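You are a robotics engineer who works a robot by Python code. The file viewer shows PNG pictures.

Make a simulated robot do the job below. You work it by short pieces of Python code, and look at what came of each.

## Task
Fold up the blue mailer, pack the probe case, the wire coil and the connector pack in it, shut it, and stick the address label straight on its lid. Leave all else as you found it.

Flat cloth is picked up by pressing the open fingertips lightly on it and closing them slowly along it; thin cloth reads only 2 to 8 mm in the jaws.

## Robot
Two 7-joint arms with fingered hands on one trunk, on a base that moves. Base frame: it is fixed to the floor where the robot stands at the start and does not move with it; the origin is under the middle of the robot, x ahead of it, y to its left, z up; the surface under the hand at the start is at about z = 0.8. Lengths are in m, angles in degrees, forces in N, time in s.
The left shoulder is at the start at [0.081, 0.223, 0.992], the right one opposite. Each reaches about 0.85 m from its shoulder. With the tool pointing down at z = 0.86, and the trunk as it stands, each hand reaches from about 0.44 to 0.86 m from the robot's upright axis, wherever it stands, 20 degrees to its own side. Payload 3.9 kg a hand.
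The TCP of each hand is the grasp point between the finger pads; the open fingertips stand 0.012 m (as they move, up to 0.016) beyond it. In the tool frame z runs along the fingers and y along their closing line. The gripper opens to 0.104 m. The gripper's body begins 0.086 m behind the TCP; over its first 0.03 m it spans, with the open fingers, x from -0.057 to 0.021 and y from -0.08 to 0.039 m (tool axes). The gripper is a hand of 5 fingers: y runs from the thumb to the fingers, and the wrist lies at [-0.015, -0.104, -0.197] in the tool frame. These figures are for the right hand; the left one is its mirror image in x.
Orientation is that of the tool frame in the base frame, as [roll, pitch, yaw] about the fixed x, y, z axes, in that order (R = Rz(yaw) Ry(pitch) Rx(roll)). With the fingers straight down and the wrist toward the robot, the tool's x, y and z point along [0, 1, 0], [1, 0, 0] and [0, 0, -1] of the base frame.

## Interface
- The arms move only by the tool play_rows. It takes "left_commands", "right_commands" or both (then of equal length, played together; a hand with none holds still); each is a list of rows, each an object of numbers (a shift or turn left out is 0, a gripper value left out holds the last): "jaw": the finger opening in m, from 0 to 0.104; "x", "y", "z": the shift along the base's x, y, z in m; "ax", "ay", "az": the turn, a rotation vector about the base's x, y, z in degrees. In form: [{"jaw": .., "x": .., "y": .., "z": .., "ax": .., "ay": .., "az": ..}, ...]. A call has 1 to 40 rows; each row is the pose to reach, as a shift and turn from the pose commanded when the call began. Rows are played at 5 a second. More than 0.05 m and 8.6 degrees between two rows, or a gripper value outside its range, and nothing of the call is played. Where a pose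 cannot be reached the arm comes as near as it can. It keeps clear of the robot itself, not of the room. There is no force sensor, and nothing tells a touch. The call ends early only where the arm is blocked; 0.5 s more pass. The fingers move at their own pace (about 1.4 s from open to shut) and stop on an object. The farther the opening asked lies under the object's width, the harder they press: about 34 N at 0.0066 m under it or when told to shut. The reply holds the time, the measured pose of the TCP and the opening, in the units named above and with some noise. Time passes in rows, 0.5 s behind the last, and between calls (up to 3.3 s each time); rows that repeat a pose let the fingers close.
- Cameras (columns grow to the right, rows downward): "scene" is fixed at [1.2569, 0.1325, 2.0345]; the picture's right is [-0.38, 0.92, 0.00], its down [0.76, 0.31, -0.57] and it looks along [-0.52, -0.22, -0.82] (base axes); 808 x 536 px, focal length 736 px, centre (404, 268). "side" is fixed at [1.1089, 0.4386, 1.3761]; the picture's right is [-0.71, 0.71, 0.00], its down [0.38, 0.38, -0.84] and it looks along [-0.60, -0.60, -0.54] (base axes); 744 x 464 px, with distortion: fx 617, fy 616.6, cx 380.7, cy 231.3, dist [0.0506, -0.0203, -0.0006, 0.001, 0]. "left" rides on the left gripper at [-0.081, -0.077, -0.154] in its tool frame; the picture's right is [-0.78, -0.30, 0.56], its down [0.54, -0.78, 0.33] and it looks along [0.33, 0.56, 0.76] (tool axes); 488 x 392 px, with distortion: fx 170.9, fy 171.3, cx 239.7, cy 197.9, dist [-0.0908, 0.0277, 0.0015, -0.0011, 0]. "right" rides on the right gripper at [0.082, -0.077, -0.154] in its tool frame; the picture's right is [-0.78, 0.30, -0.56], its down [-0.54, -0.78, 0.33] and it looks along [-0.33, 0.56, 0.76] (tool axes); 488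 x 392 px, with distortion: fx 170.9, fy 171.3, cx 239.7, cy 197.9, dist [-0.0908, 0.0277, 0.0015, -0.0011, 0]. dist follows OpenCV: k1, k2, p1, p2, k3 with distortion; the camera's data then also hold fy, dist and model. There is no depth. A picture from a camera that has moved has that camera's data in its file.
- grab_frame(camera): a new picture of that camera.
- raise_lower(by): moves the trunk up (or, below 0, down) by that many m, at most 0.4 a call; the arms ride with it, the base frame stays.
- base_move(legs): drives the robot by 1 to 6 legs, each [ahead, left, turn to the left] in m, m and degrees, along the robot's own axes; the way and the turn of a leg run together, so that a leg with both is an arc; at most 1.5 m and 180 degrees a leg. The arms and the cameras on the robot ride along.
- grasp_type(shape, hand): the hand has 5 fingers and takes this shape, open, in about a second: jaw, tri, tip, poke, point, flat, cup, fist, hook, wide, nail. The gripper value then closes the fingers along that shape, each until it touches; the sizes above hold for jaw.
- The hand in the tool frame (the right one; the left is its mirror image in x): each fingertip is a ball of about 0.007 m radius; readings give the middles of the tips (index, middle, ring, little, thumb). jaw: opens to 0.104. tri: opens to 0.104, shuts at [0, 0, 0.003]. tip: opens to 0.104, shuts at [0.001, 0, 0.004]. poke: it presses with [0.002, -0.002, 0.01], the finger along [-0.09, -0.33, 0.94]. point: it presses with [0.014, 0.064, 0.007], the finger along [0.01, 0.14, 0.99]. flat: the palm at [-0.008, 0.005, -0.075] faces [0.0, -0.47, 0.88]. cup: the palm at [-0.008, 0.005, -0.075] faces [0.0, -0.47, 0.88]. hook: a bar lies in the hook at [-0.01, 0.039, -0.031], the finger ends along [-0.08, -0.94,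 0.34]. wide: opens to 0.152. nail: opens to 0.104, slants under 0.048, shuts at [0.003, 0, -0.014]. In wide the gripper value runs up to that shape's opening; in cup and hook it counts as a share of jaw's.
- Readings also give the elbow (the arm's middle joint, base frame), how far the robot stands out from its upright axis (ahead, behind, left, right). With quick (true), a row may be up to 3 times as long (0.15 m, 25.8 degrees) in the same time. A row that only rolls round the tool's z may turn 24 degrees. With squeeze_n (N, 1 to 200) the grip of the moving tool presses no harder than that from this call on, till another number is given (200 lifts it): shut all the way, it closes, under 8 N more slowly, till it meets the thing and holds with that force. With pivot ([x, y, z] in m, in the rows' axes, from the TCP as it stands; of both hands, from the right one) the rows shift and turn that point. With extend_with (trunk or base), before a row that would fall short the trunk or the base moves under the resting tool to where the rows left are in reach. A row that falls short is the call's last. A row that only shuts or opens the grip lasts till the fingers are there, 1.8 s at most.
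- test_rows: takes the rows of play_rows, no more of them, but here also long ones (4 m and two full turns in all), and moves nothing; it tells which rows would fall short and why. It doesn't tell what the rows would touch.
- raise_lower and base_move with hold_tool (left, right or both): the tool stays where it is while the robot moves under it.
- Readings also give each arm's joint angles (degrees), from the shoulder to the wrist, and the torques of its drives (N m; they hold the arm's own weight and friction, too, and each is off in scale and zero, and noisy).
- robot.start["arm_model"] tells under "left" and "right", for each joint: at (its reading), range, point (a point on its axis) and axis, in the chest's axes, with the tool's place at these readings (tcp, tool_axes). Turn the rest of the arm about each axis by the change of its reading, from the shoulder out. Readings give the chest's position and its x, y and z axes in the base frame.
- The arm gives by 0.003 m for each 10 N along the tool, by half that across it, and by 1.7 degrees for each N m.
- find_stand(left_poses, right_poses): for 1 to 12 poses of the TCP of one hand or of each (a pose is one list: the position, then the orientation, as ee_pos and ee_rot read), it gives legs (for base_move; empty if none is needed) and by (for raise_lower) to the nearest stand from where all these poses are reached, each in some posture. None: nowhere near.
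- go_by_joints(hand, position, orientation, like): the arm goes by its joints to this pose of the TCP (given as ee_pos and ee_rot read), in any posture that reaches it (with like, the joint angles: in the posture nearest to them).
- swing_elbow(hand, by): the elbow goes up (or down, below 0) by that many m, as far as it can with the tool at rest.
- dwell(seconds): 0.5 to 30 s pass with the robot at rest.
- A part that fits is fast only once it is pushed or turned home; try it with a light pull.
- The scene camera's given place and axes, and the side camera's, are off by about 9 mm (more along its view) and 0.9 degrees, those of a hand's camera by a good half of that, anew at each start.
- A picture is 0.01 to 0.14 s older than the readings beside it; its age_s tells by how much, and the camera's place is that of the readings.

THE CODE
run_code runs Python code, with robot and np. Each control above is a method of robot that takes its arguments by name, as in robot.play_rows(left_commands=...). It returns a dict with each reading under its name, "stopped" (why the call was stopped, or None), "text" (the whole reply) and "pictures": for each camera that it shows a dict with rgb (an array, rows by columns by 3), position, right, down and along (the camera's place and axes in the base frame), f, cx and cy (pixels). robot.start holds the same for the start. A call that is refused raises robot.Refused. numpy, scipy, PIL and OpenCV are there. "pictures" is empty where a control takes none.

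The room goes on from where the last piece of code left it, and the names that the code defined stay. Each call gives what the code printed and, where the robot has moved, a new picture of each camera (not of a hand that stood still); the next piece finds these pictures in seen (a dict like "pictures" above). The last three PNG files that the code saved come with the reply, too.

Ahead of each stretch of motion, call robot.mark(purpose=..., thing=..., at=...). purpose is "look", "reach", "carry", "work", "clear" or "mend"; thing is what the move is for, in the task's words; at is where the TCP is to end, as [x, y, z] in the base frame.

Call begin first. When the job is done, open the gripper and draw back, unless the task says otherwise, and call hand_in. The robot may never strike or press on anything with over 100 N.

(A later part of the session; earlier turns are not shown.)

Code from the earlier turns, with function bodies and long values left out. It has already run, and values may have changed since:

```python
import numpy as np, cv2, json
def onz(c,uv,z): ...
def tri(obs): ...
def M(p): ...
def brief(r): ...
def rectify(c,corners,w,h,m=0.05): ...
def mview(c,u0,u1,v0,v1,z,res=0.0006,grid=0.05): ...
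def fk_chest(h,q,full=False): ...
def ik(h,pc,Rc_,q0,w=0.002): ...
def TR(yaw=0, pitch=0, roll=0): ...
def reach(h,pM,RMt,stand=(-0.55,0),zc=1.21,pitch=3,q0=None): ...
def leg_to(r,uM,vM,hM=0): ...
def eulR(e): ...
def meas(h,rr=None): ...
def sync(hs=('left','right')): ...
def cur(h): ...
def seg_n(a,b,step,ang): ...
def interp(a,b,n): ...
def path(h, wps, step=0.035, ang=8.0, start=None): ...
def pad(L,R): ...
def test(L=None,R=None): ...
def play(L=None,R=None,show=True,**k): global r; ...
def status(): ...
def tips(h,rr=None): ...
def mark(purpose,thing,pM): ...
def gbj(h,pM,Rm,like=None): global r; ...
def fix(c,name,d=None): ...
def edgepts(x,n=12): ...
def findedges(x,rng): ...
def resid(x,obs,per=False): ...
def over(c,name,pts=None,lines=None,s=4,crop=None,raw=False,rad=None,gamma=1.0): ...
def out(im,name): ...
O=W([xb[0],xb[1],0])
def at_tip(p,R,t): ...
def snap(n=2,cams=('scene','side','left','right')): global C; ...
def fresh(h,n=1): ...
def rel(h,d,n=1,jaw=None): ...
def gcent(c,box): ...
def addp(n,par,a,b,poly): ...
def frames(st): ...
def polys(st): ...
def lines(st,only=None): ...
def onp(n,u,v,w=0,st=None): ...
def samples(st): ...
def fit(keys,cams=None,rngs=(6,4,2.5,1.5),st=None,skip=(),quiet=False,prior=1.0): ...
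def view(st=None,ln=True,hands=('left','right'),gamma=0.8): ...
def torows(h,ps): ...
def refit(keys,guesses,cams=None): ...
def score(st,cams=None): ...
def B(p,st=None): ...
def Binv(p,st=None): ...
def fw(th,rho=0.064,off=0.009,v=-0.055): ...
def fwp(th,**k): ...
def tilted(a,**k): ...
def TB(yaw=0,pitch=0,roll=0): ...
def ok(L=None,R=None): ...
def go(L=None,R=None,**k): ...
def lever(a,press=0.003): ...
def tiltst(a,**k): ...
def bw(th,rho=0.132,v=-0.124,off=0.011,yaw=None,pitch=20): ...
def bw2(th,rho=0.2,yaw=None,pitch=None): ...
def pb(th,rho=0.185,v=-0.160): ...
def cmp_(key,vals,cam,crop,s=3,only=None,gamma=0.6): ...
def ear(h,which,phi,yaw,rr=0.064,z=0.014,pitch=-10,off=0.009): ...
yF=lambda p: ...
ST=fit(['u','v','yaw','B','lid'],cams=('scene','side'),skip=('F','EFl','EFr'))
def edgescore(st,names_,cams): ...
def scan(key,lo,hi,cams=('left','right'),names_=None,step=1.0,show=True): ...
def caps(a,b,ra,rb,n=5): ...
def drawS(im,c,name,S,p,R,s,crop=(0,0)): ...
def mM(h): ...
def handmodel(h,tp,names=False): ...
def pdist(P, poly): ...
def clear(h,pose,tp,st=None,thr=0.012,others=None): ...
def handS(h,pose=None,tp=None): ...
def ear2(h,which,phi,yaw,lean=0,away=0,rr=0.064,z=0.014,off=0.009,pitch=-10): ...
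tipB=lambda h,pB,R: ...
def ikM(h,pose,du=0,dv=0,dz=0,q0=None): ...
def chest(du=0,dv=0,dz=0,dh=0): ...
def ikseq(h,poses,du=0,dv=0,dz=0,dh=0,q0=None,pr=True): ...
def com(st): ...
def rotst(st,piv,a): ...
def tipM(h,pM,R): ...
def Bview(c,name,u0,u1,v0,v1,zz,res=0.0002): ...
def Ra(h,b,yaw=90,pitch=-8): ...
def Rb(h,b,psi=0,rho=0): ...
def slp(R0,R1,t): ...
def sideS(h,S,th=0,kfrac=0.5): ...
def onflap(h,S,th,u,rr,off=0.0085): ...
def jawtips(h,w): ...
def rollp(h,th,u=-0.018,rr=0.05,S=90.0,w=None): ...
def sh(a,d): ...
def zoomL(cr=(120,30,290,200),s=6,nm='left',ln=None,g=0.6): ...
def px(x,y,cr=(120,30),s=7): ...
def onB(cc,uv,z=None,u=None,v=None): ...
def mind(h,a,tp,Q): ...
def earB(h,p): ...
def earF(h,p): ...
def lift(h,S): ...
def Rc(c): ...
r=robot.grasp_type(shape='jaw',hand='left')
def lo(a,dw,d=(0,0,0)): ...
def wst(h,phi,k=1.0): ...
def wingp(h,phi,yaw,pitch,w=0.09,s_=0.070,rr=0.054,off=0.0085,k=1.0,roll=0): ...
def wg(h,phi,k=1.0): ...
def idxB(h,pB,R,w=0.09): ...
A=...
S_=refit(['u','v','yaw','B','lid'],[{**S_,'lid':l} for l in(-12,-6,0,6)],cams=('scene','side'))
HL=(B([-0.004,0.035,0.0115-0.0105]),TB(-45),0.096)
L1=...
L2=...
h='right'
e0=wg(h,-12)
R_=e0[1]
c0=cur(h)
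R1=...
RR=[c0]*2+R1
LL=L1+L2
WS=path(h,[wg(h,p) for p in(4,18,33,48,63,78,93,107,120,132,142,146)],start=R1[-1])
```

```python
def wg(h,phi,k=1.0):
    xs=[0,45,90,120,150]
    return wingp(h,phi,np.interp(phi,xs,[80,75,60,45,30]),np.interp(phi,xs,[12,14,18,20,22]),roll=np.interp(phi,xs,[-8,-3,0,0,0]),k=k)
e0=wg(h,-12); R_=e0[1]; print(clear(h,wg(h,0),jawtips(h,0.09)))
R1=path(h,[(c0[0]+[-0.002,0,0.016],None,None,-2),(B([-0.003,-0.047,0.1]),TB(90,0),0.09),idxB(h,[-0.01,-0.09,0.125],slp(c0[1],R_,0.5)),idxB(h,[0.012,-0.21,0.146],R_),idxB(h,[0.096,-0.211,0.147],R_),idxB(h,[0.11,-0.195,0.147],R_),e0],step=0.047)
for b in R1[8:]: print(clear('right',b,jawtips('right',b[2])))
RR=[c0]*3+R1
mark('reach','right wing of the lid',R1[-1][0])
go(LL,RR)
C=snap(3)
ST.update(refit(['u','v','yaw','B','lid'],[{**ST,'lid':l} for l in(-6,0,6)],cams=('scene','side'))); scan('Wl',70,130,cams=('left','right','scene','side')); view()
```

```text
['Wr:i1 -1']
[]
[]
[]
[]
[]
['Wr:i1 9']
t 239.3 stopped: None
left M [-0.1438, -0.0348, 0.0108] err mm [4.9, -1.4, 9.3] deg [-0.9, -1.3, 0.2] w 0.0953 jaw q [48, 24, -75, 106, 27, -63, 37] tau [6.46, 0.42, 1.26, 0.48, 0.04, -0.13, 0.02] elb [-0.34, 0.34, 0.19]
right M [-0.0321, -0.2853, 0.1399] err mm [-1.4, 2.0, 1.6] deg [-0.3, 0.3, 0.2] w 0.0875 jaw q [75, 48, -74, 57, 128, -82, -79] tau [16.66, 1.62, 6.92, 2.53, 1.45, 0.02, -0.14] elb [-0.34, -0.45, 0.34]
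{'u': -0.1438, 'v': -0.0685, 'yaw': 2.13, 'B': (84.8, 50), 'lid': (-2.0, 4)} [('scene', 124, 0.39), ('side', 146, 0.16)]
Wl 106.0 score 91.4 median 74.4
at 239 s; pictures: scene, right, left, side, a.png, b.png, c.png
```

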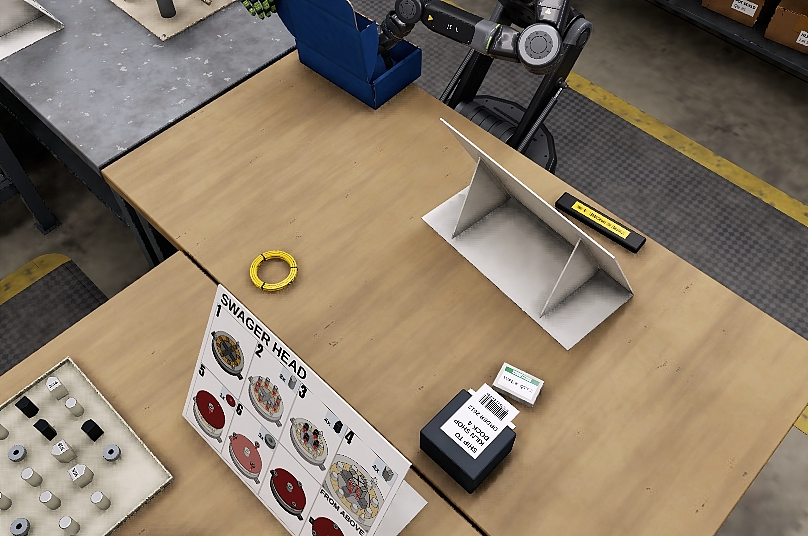

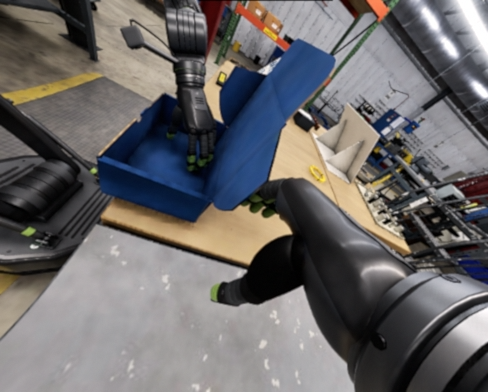

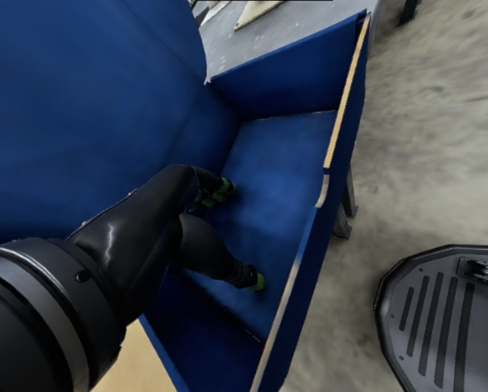

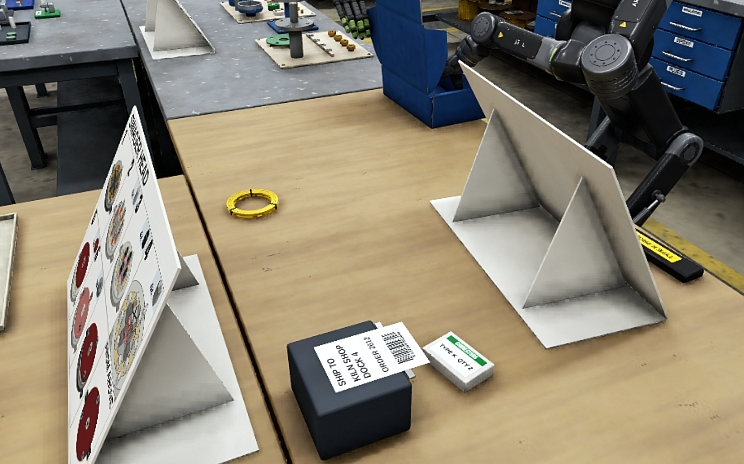

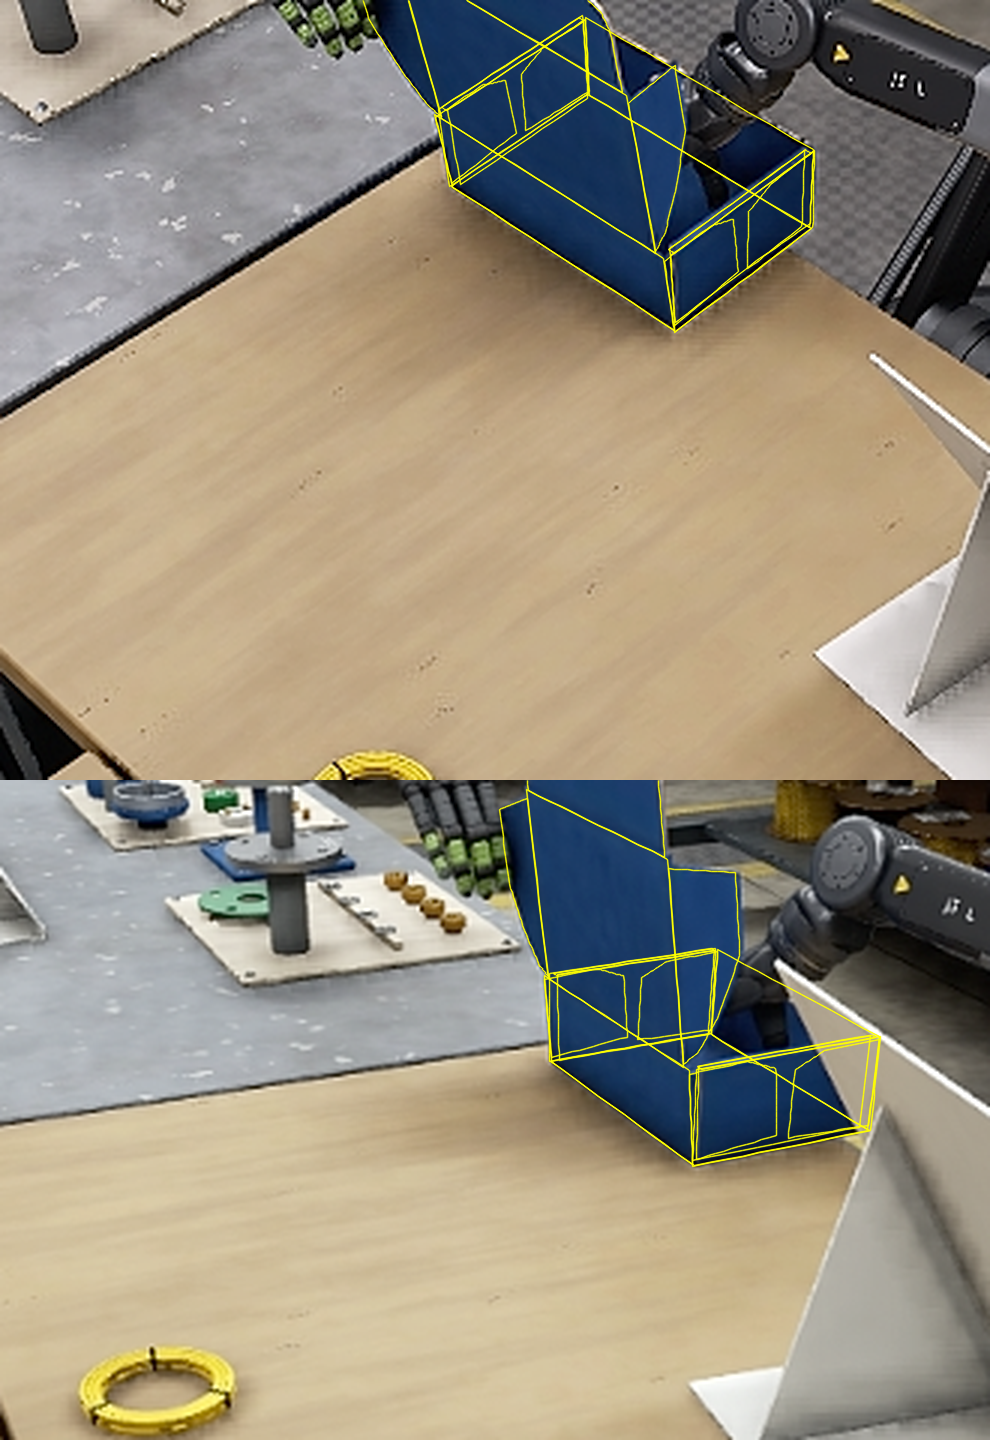

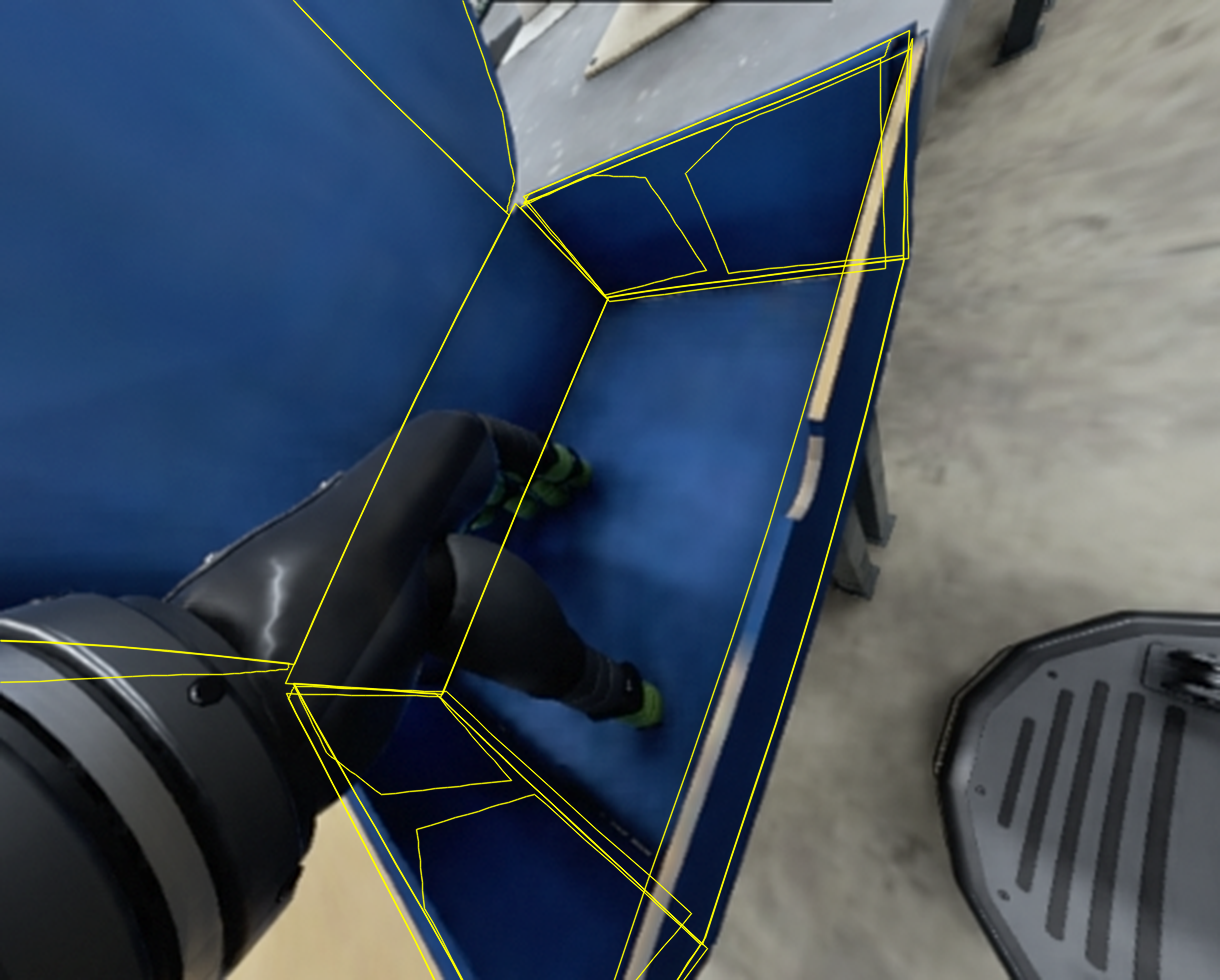

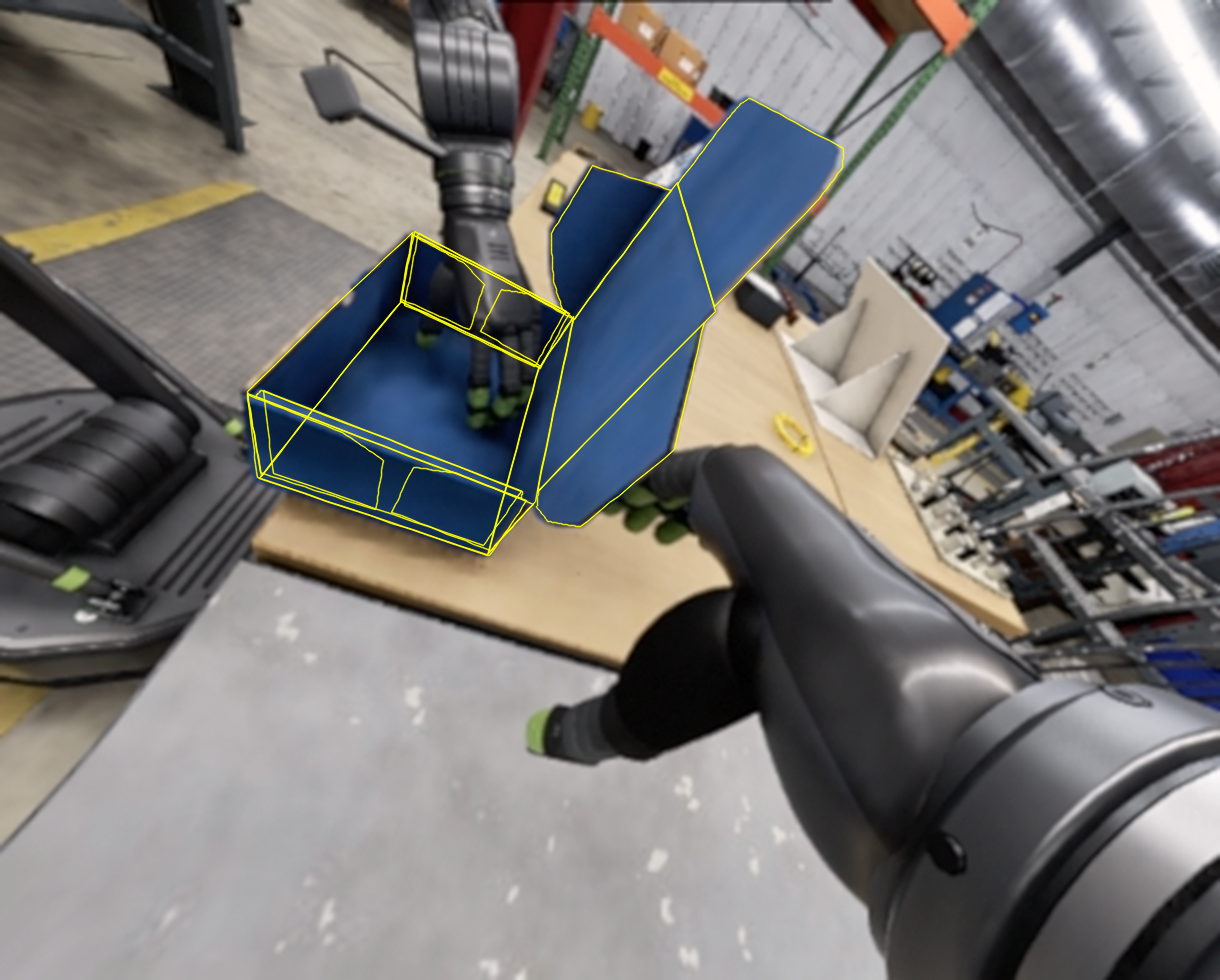

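```python
sync(['right']); ST['lid']=-1
WS=path(h,[wg(h,p) for p in(4,18,33,48,63,78,93,107,120,132,142,146,146,146)])
WB=path(h,[wingp(h,132,36,20),wingp(h,112,42,18),wingp(h,88,45,16,rr=0.062),idxB(h,[-0.022,-0.13,0.14],TB(45,10))],step=0.04,ang=8.4,start=WS[-1])
LS=handS('left')
for p in(63,107,146): print(clear(h,wg(h,p),jawtips(h,0.09),{**wst(h,p),'z':0},others={'L':LS}))
print(clear('left',mM('left'),r['left_fingertips'],{**ST,'B':91,'lid':12},thr=0.02))
mark('work','right wing of the lid',WS[-1][0])
go(None,WS+WB)
C=snap(3); ST['Wr']=95
ST.update(refit(['u','v','yaw','B','lid'],[{**ST,'lid':l} for l in(-6,0,6)],cams=('scene','side'))); scan('Wl',70,130,cams=('left','right','scene','side')); scan('Wr',70,130,cams=('left','right')); view()
```

```text
['Wr:iT -2']
['Wr:iT -2']
['Wr:iT -2']
['base:tT -1', 'B:lT 4', 'lid:l1 15', 'Wl:wrist -1']
t 244.3 stopped: None
left M [-0.1415, -0.036, 0.0102] err mm [7.2, -2.5, 8.7] deg [-0.9, -1.2, 0.3] w 0.0912 jaw q [48, 23, -75, 105, 27, -62, 36] tau [5.43, 0.52, -0.18, 0.91, 0.95, -1.07, -0.13] elb [-0.34, 0.34, 0.2]
right M [-0.1906, -0.2415, 0.1377] err mm [1.1, 0.4, 2.3] deg [0.1, 0.0, -0.2] w 0.0879 jaw q [70, 86, -88, 130, 78, -28, -4] tau [8.34, 2.99, 6.83, 2.59, 0.35, 0.89, -0.03] elb [-0.53, -0.54, 0.4]
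{'u': -0.1421, 'v': -0.0685, 'yaw': 3.38, 'B': (85.5, 59), 'lid': (-3.3, 30)} [('scene', 152, 0.29), ('side', 184, 0.13)]
Wl 107.0 score 86.2 median 65.0
Wr 94.0 score 34.6 median 26.1
at 244 s; pictures: scene, right, left, side, a.png, b.png, c.png
```

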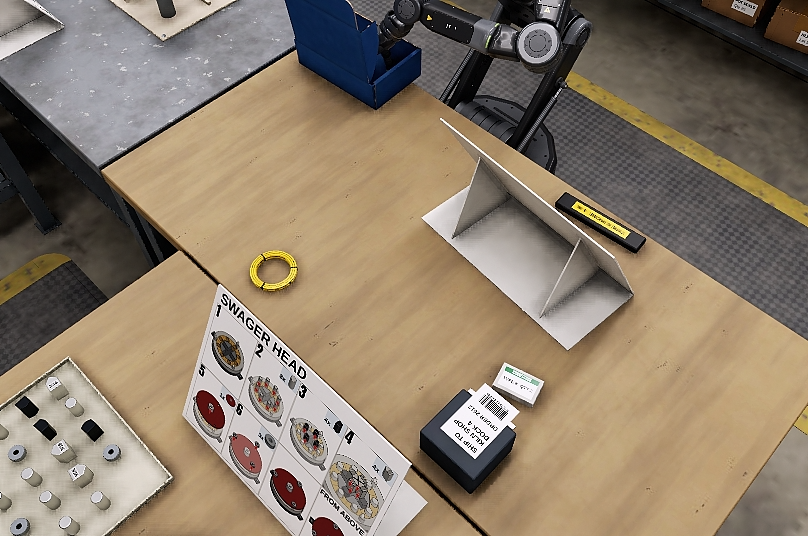

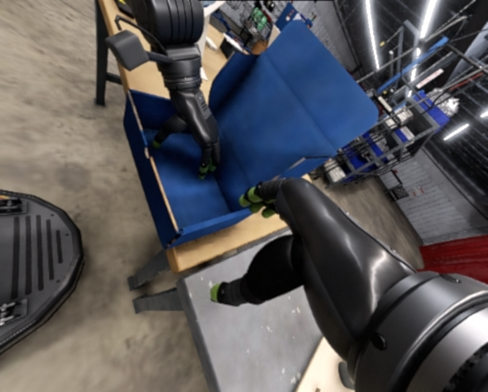

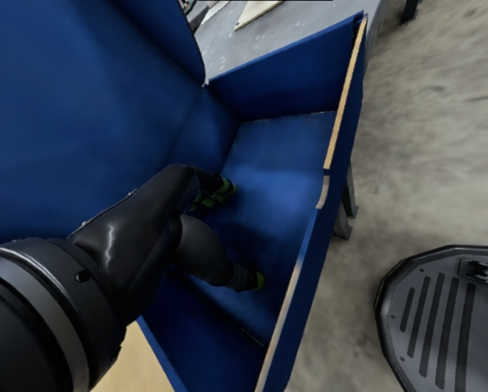

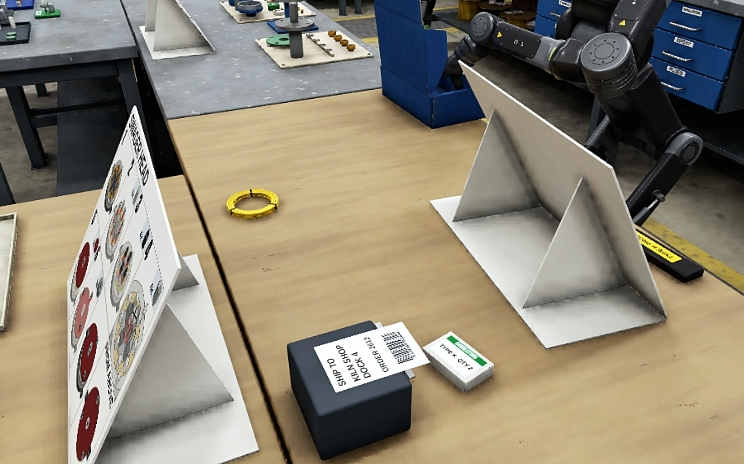

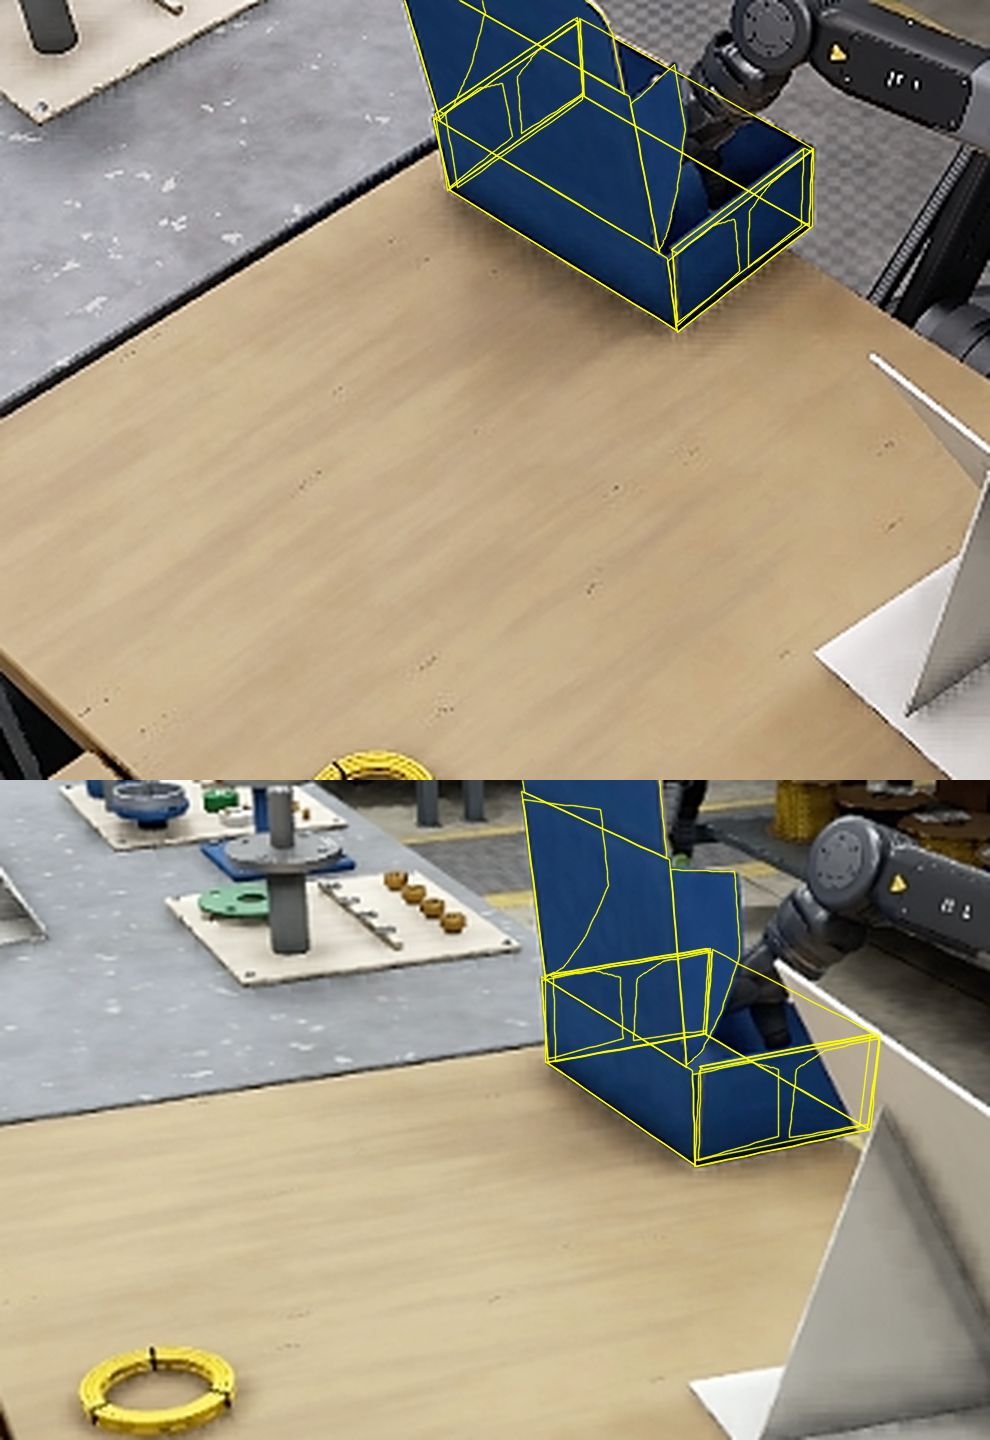

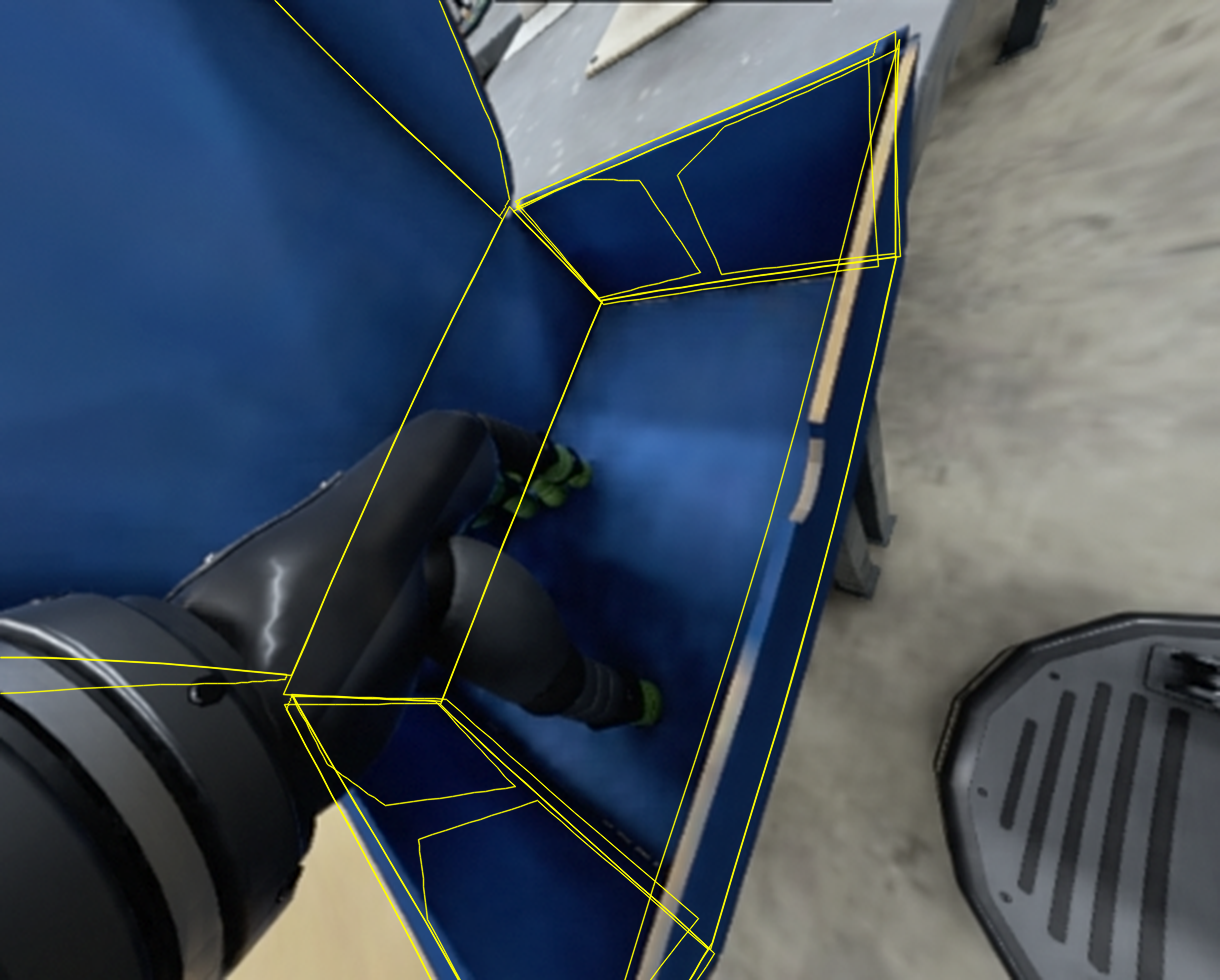

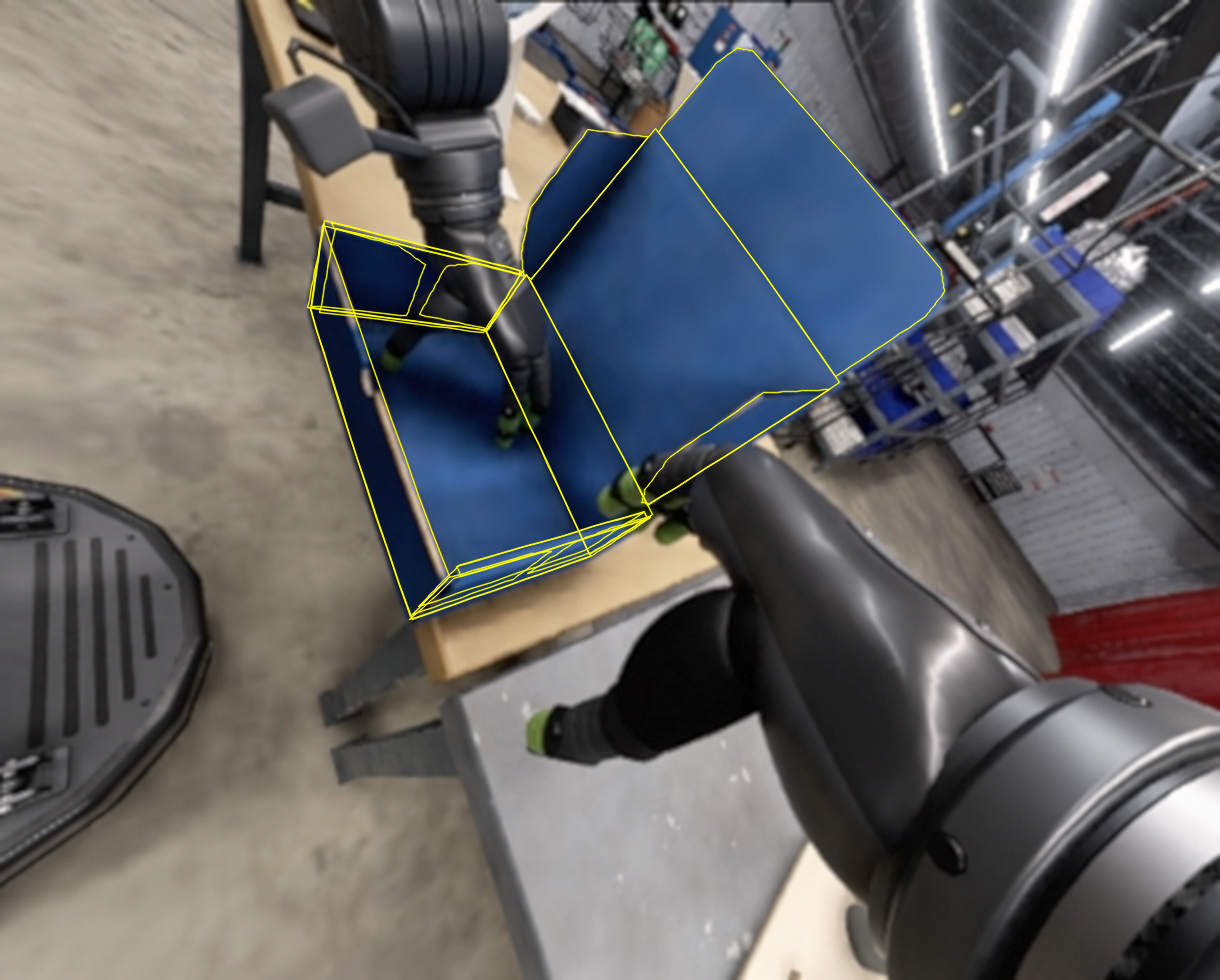

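```python
C=snap(8)
a=over(C['scene'],'scene',s=10,crop=(545,180,655,262),gamma=0.6); b=over(C['side'],'side',s=10,crop=(610,210,720,292),gamma=0.6)
out(np.vstack([a,b]),'a.png')
a=over(C['scene'],'scene',s=9,crop=(410,350,560,500),gamma=0.8); out(a,'b.png')
b=over(C['side'],'side',s=6,crop=(275,305,505,464),gamma=0.8); out(b,'c.png')
```

```text
at 244 s; pictures: a.png, b.png, c.png
```

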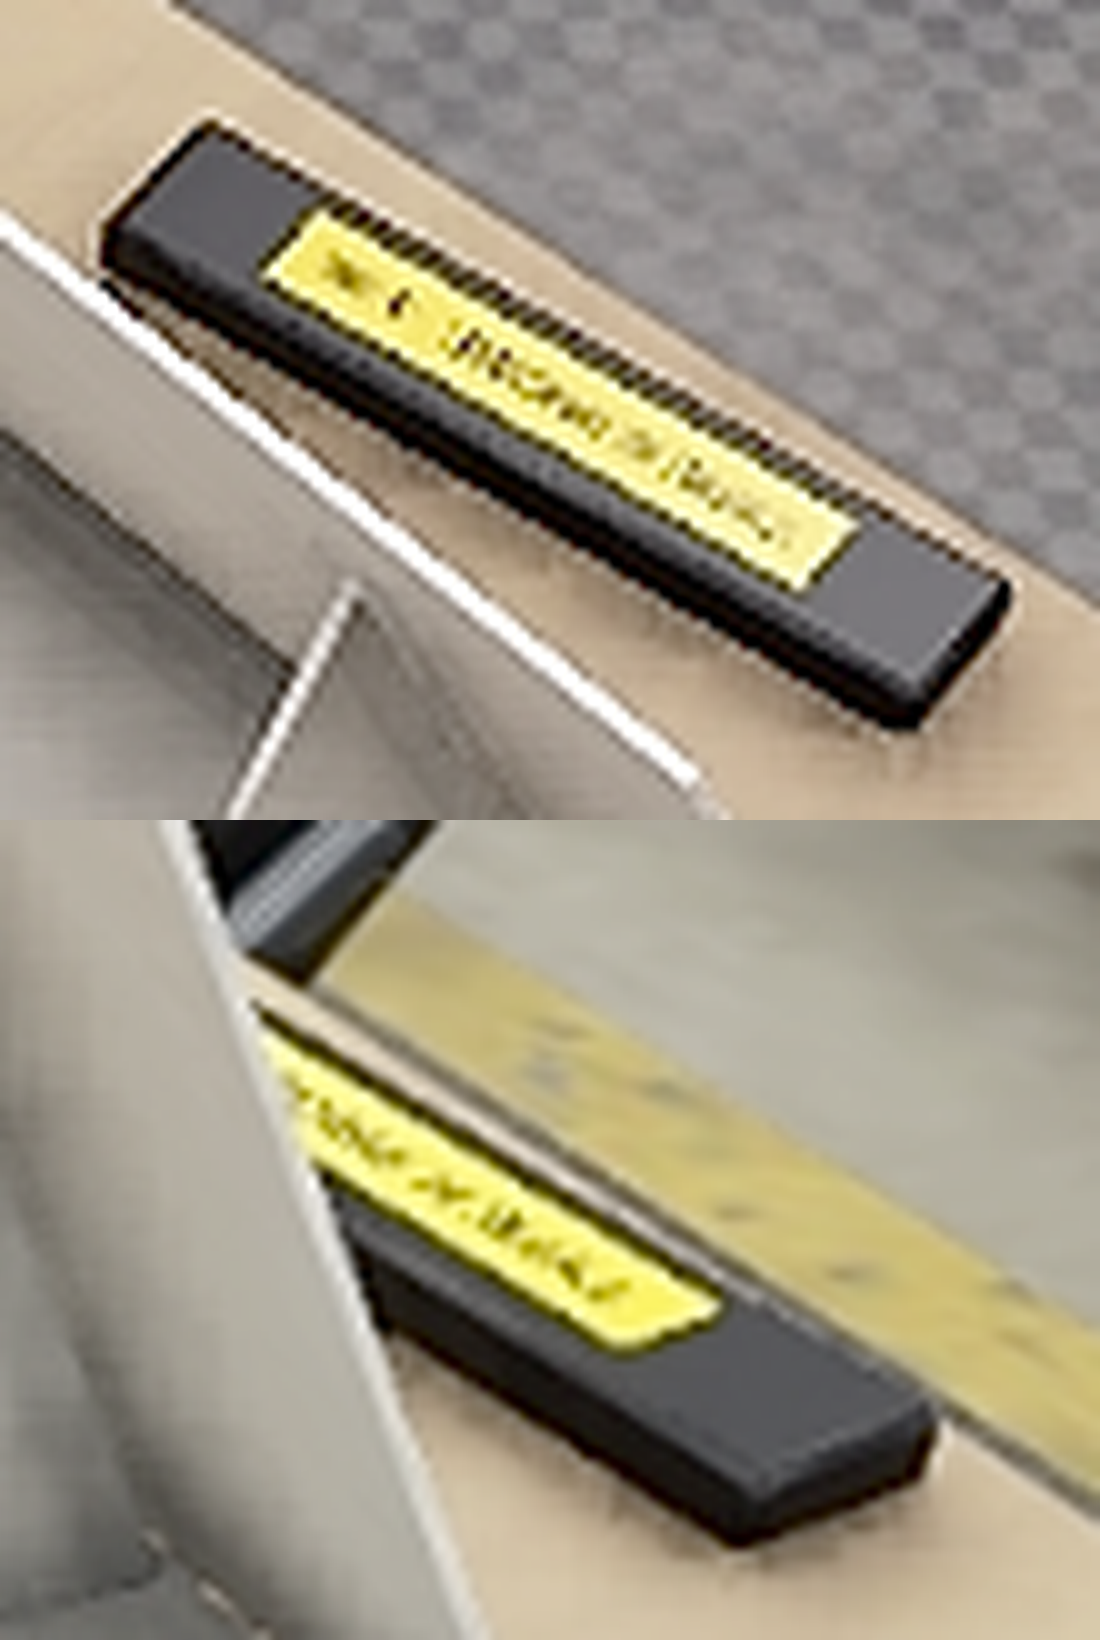

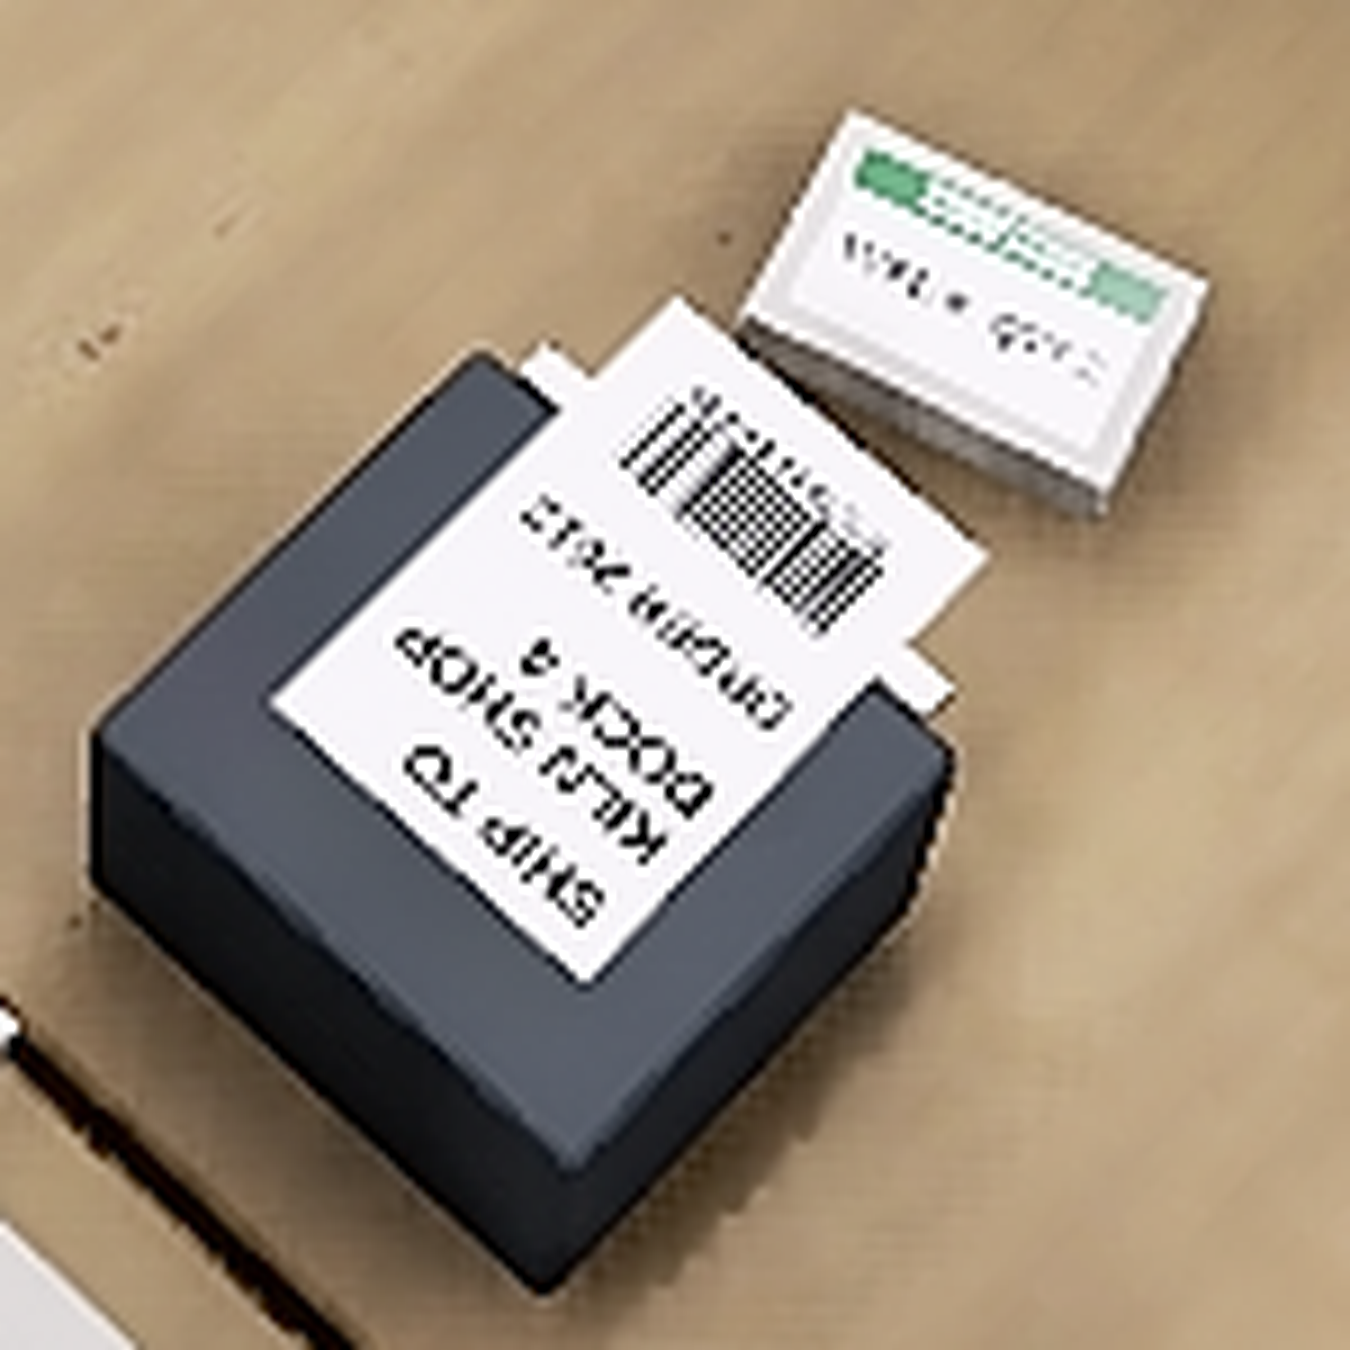

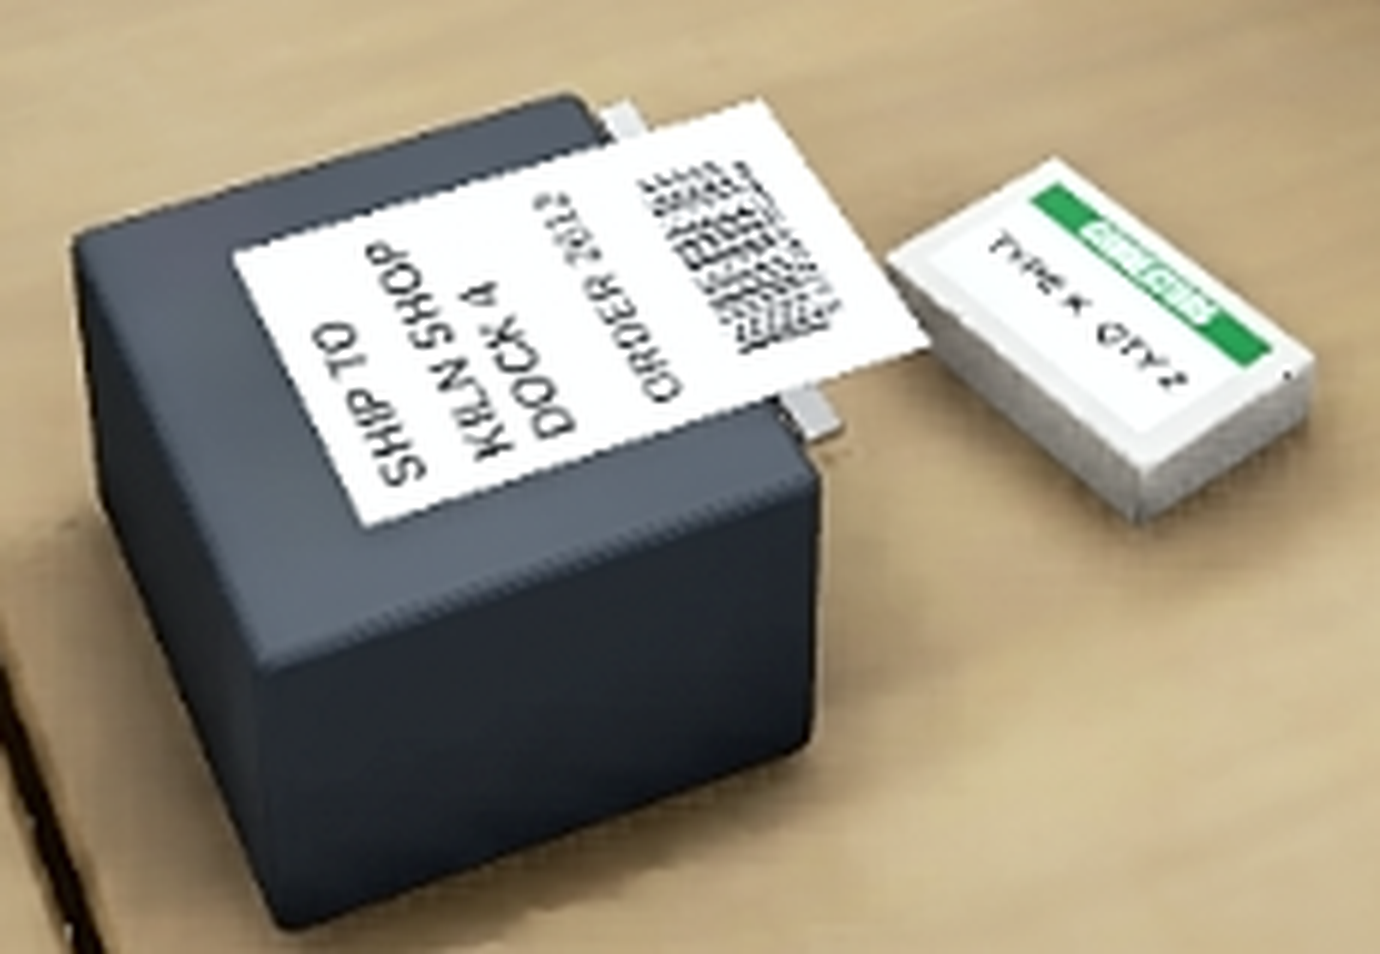

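```python
cs,cd=fix(C['scene'],'scene'),fix(C['side'],'side')
def T2(a,ca,sa,b,cb,sb):
    X,e=tri([(cs,px(*a,cr=ca,s=sa)),(cd,px(*b,cr=cb,s=sb))]); return M(X),float(np.abs(e).max())
def Z(c,p,cr,s,z): return M(np.ravel(onz(c,px(*p,cr=cr,s=s),O[2]+z)))
np.set_printoptions(precision=4,suppress=True)
print('probe sticker',T2((860,520),(545,180),10,(728,1305-820),(610,210),10),T2((807,594),(545,180),10,(625,1357-820),(610,210),10))
ca,cb=(410,350),(275,305)
LB=[T2(a,ca,9,b,cb,6) for a,b in(((677,296),(760,97)),((990,553),(932,345)),((585,987),(368,527)),((270,702),(232,255)))]
for x in LB: print('label',x)
PK=[T2(a,ca,9,b,cb,6) for a,b in(((850,110),(1055,157)),((1208,280),(1314,355)),((1108,488),(1146,472)),((743,315),(886,257)))]
for x in PK: print('pack',x)
print('bar',T2((545,343),ca,9,(628,99),cb,6),T2((955,690),ca,9,(843,424),cb,6))
print('disp',[T2(a,ca,9,b,cb,6) for a,b in(((483,352),(575,93)),((955,755),(818,470)),((570,1170),(268,668)),((92,735),(74,238)))])
a=over(C['scene'],'scene',s=14,crop=(238,240,308,300),gamma=0.9); b=over(C['side'],'side',s=14,crop=(218,175,288,235),gamma=0.9); out(np.hstack([a,b]),'a.png')
```

```text
probe sticker (array([-0.1731,  0.7163,  0.0162]), 0.1) (array([-0.1506,  0.719 ,  0.0143]), 0.1)
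label (array([0.324 , 0.7399, 0.0754]), 0.2)
label (array([0.3229, 0.8159, 0.0739]), 0.1)
label (array([0.4379, 0.8169, 0.0743]), 0.7)
label (array([0.438 , 0.7395, 0.0738]), 0.3)
pack (array([0.2419, 0.7227, 0.0159]), 0.2)
pack (array([0.2216, 0.799 , 0.0163]), 0.1)
pack (array([0.2702, 0.8127, 0.0148]), 0.2)
pack (array([0.292 , 0.737 , 0.0162]), 0.5)
bar (array([0.3484, 0.7279, 0.0738]), 0.1) (array([0.3485, 0.8288, 0.0751]), 0.3)
disp [(array([0.3573, 0.7203, 0.0723]), 0.2), (array([0.3577, 0.8367, 0.0744]), 0.6), (array([0.4635, 0.8362, 0.0697]), 0.7), (array([0.4646, 0.7197, 0.0712]), 0.4)]
at 244 s; pictures: a.png
```

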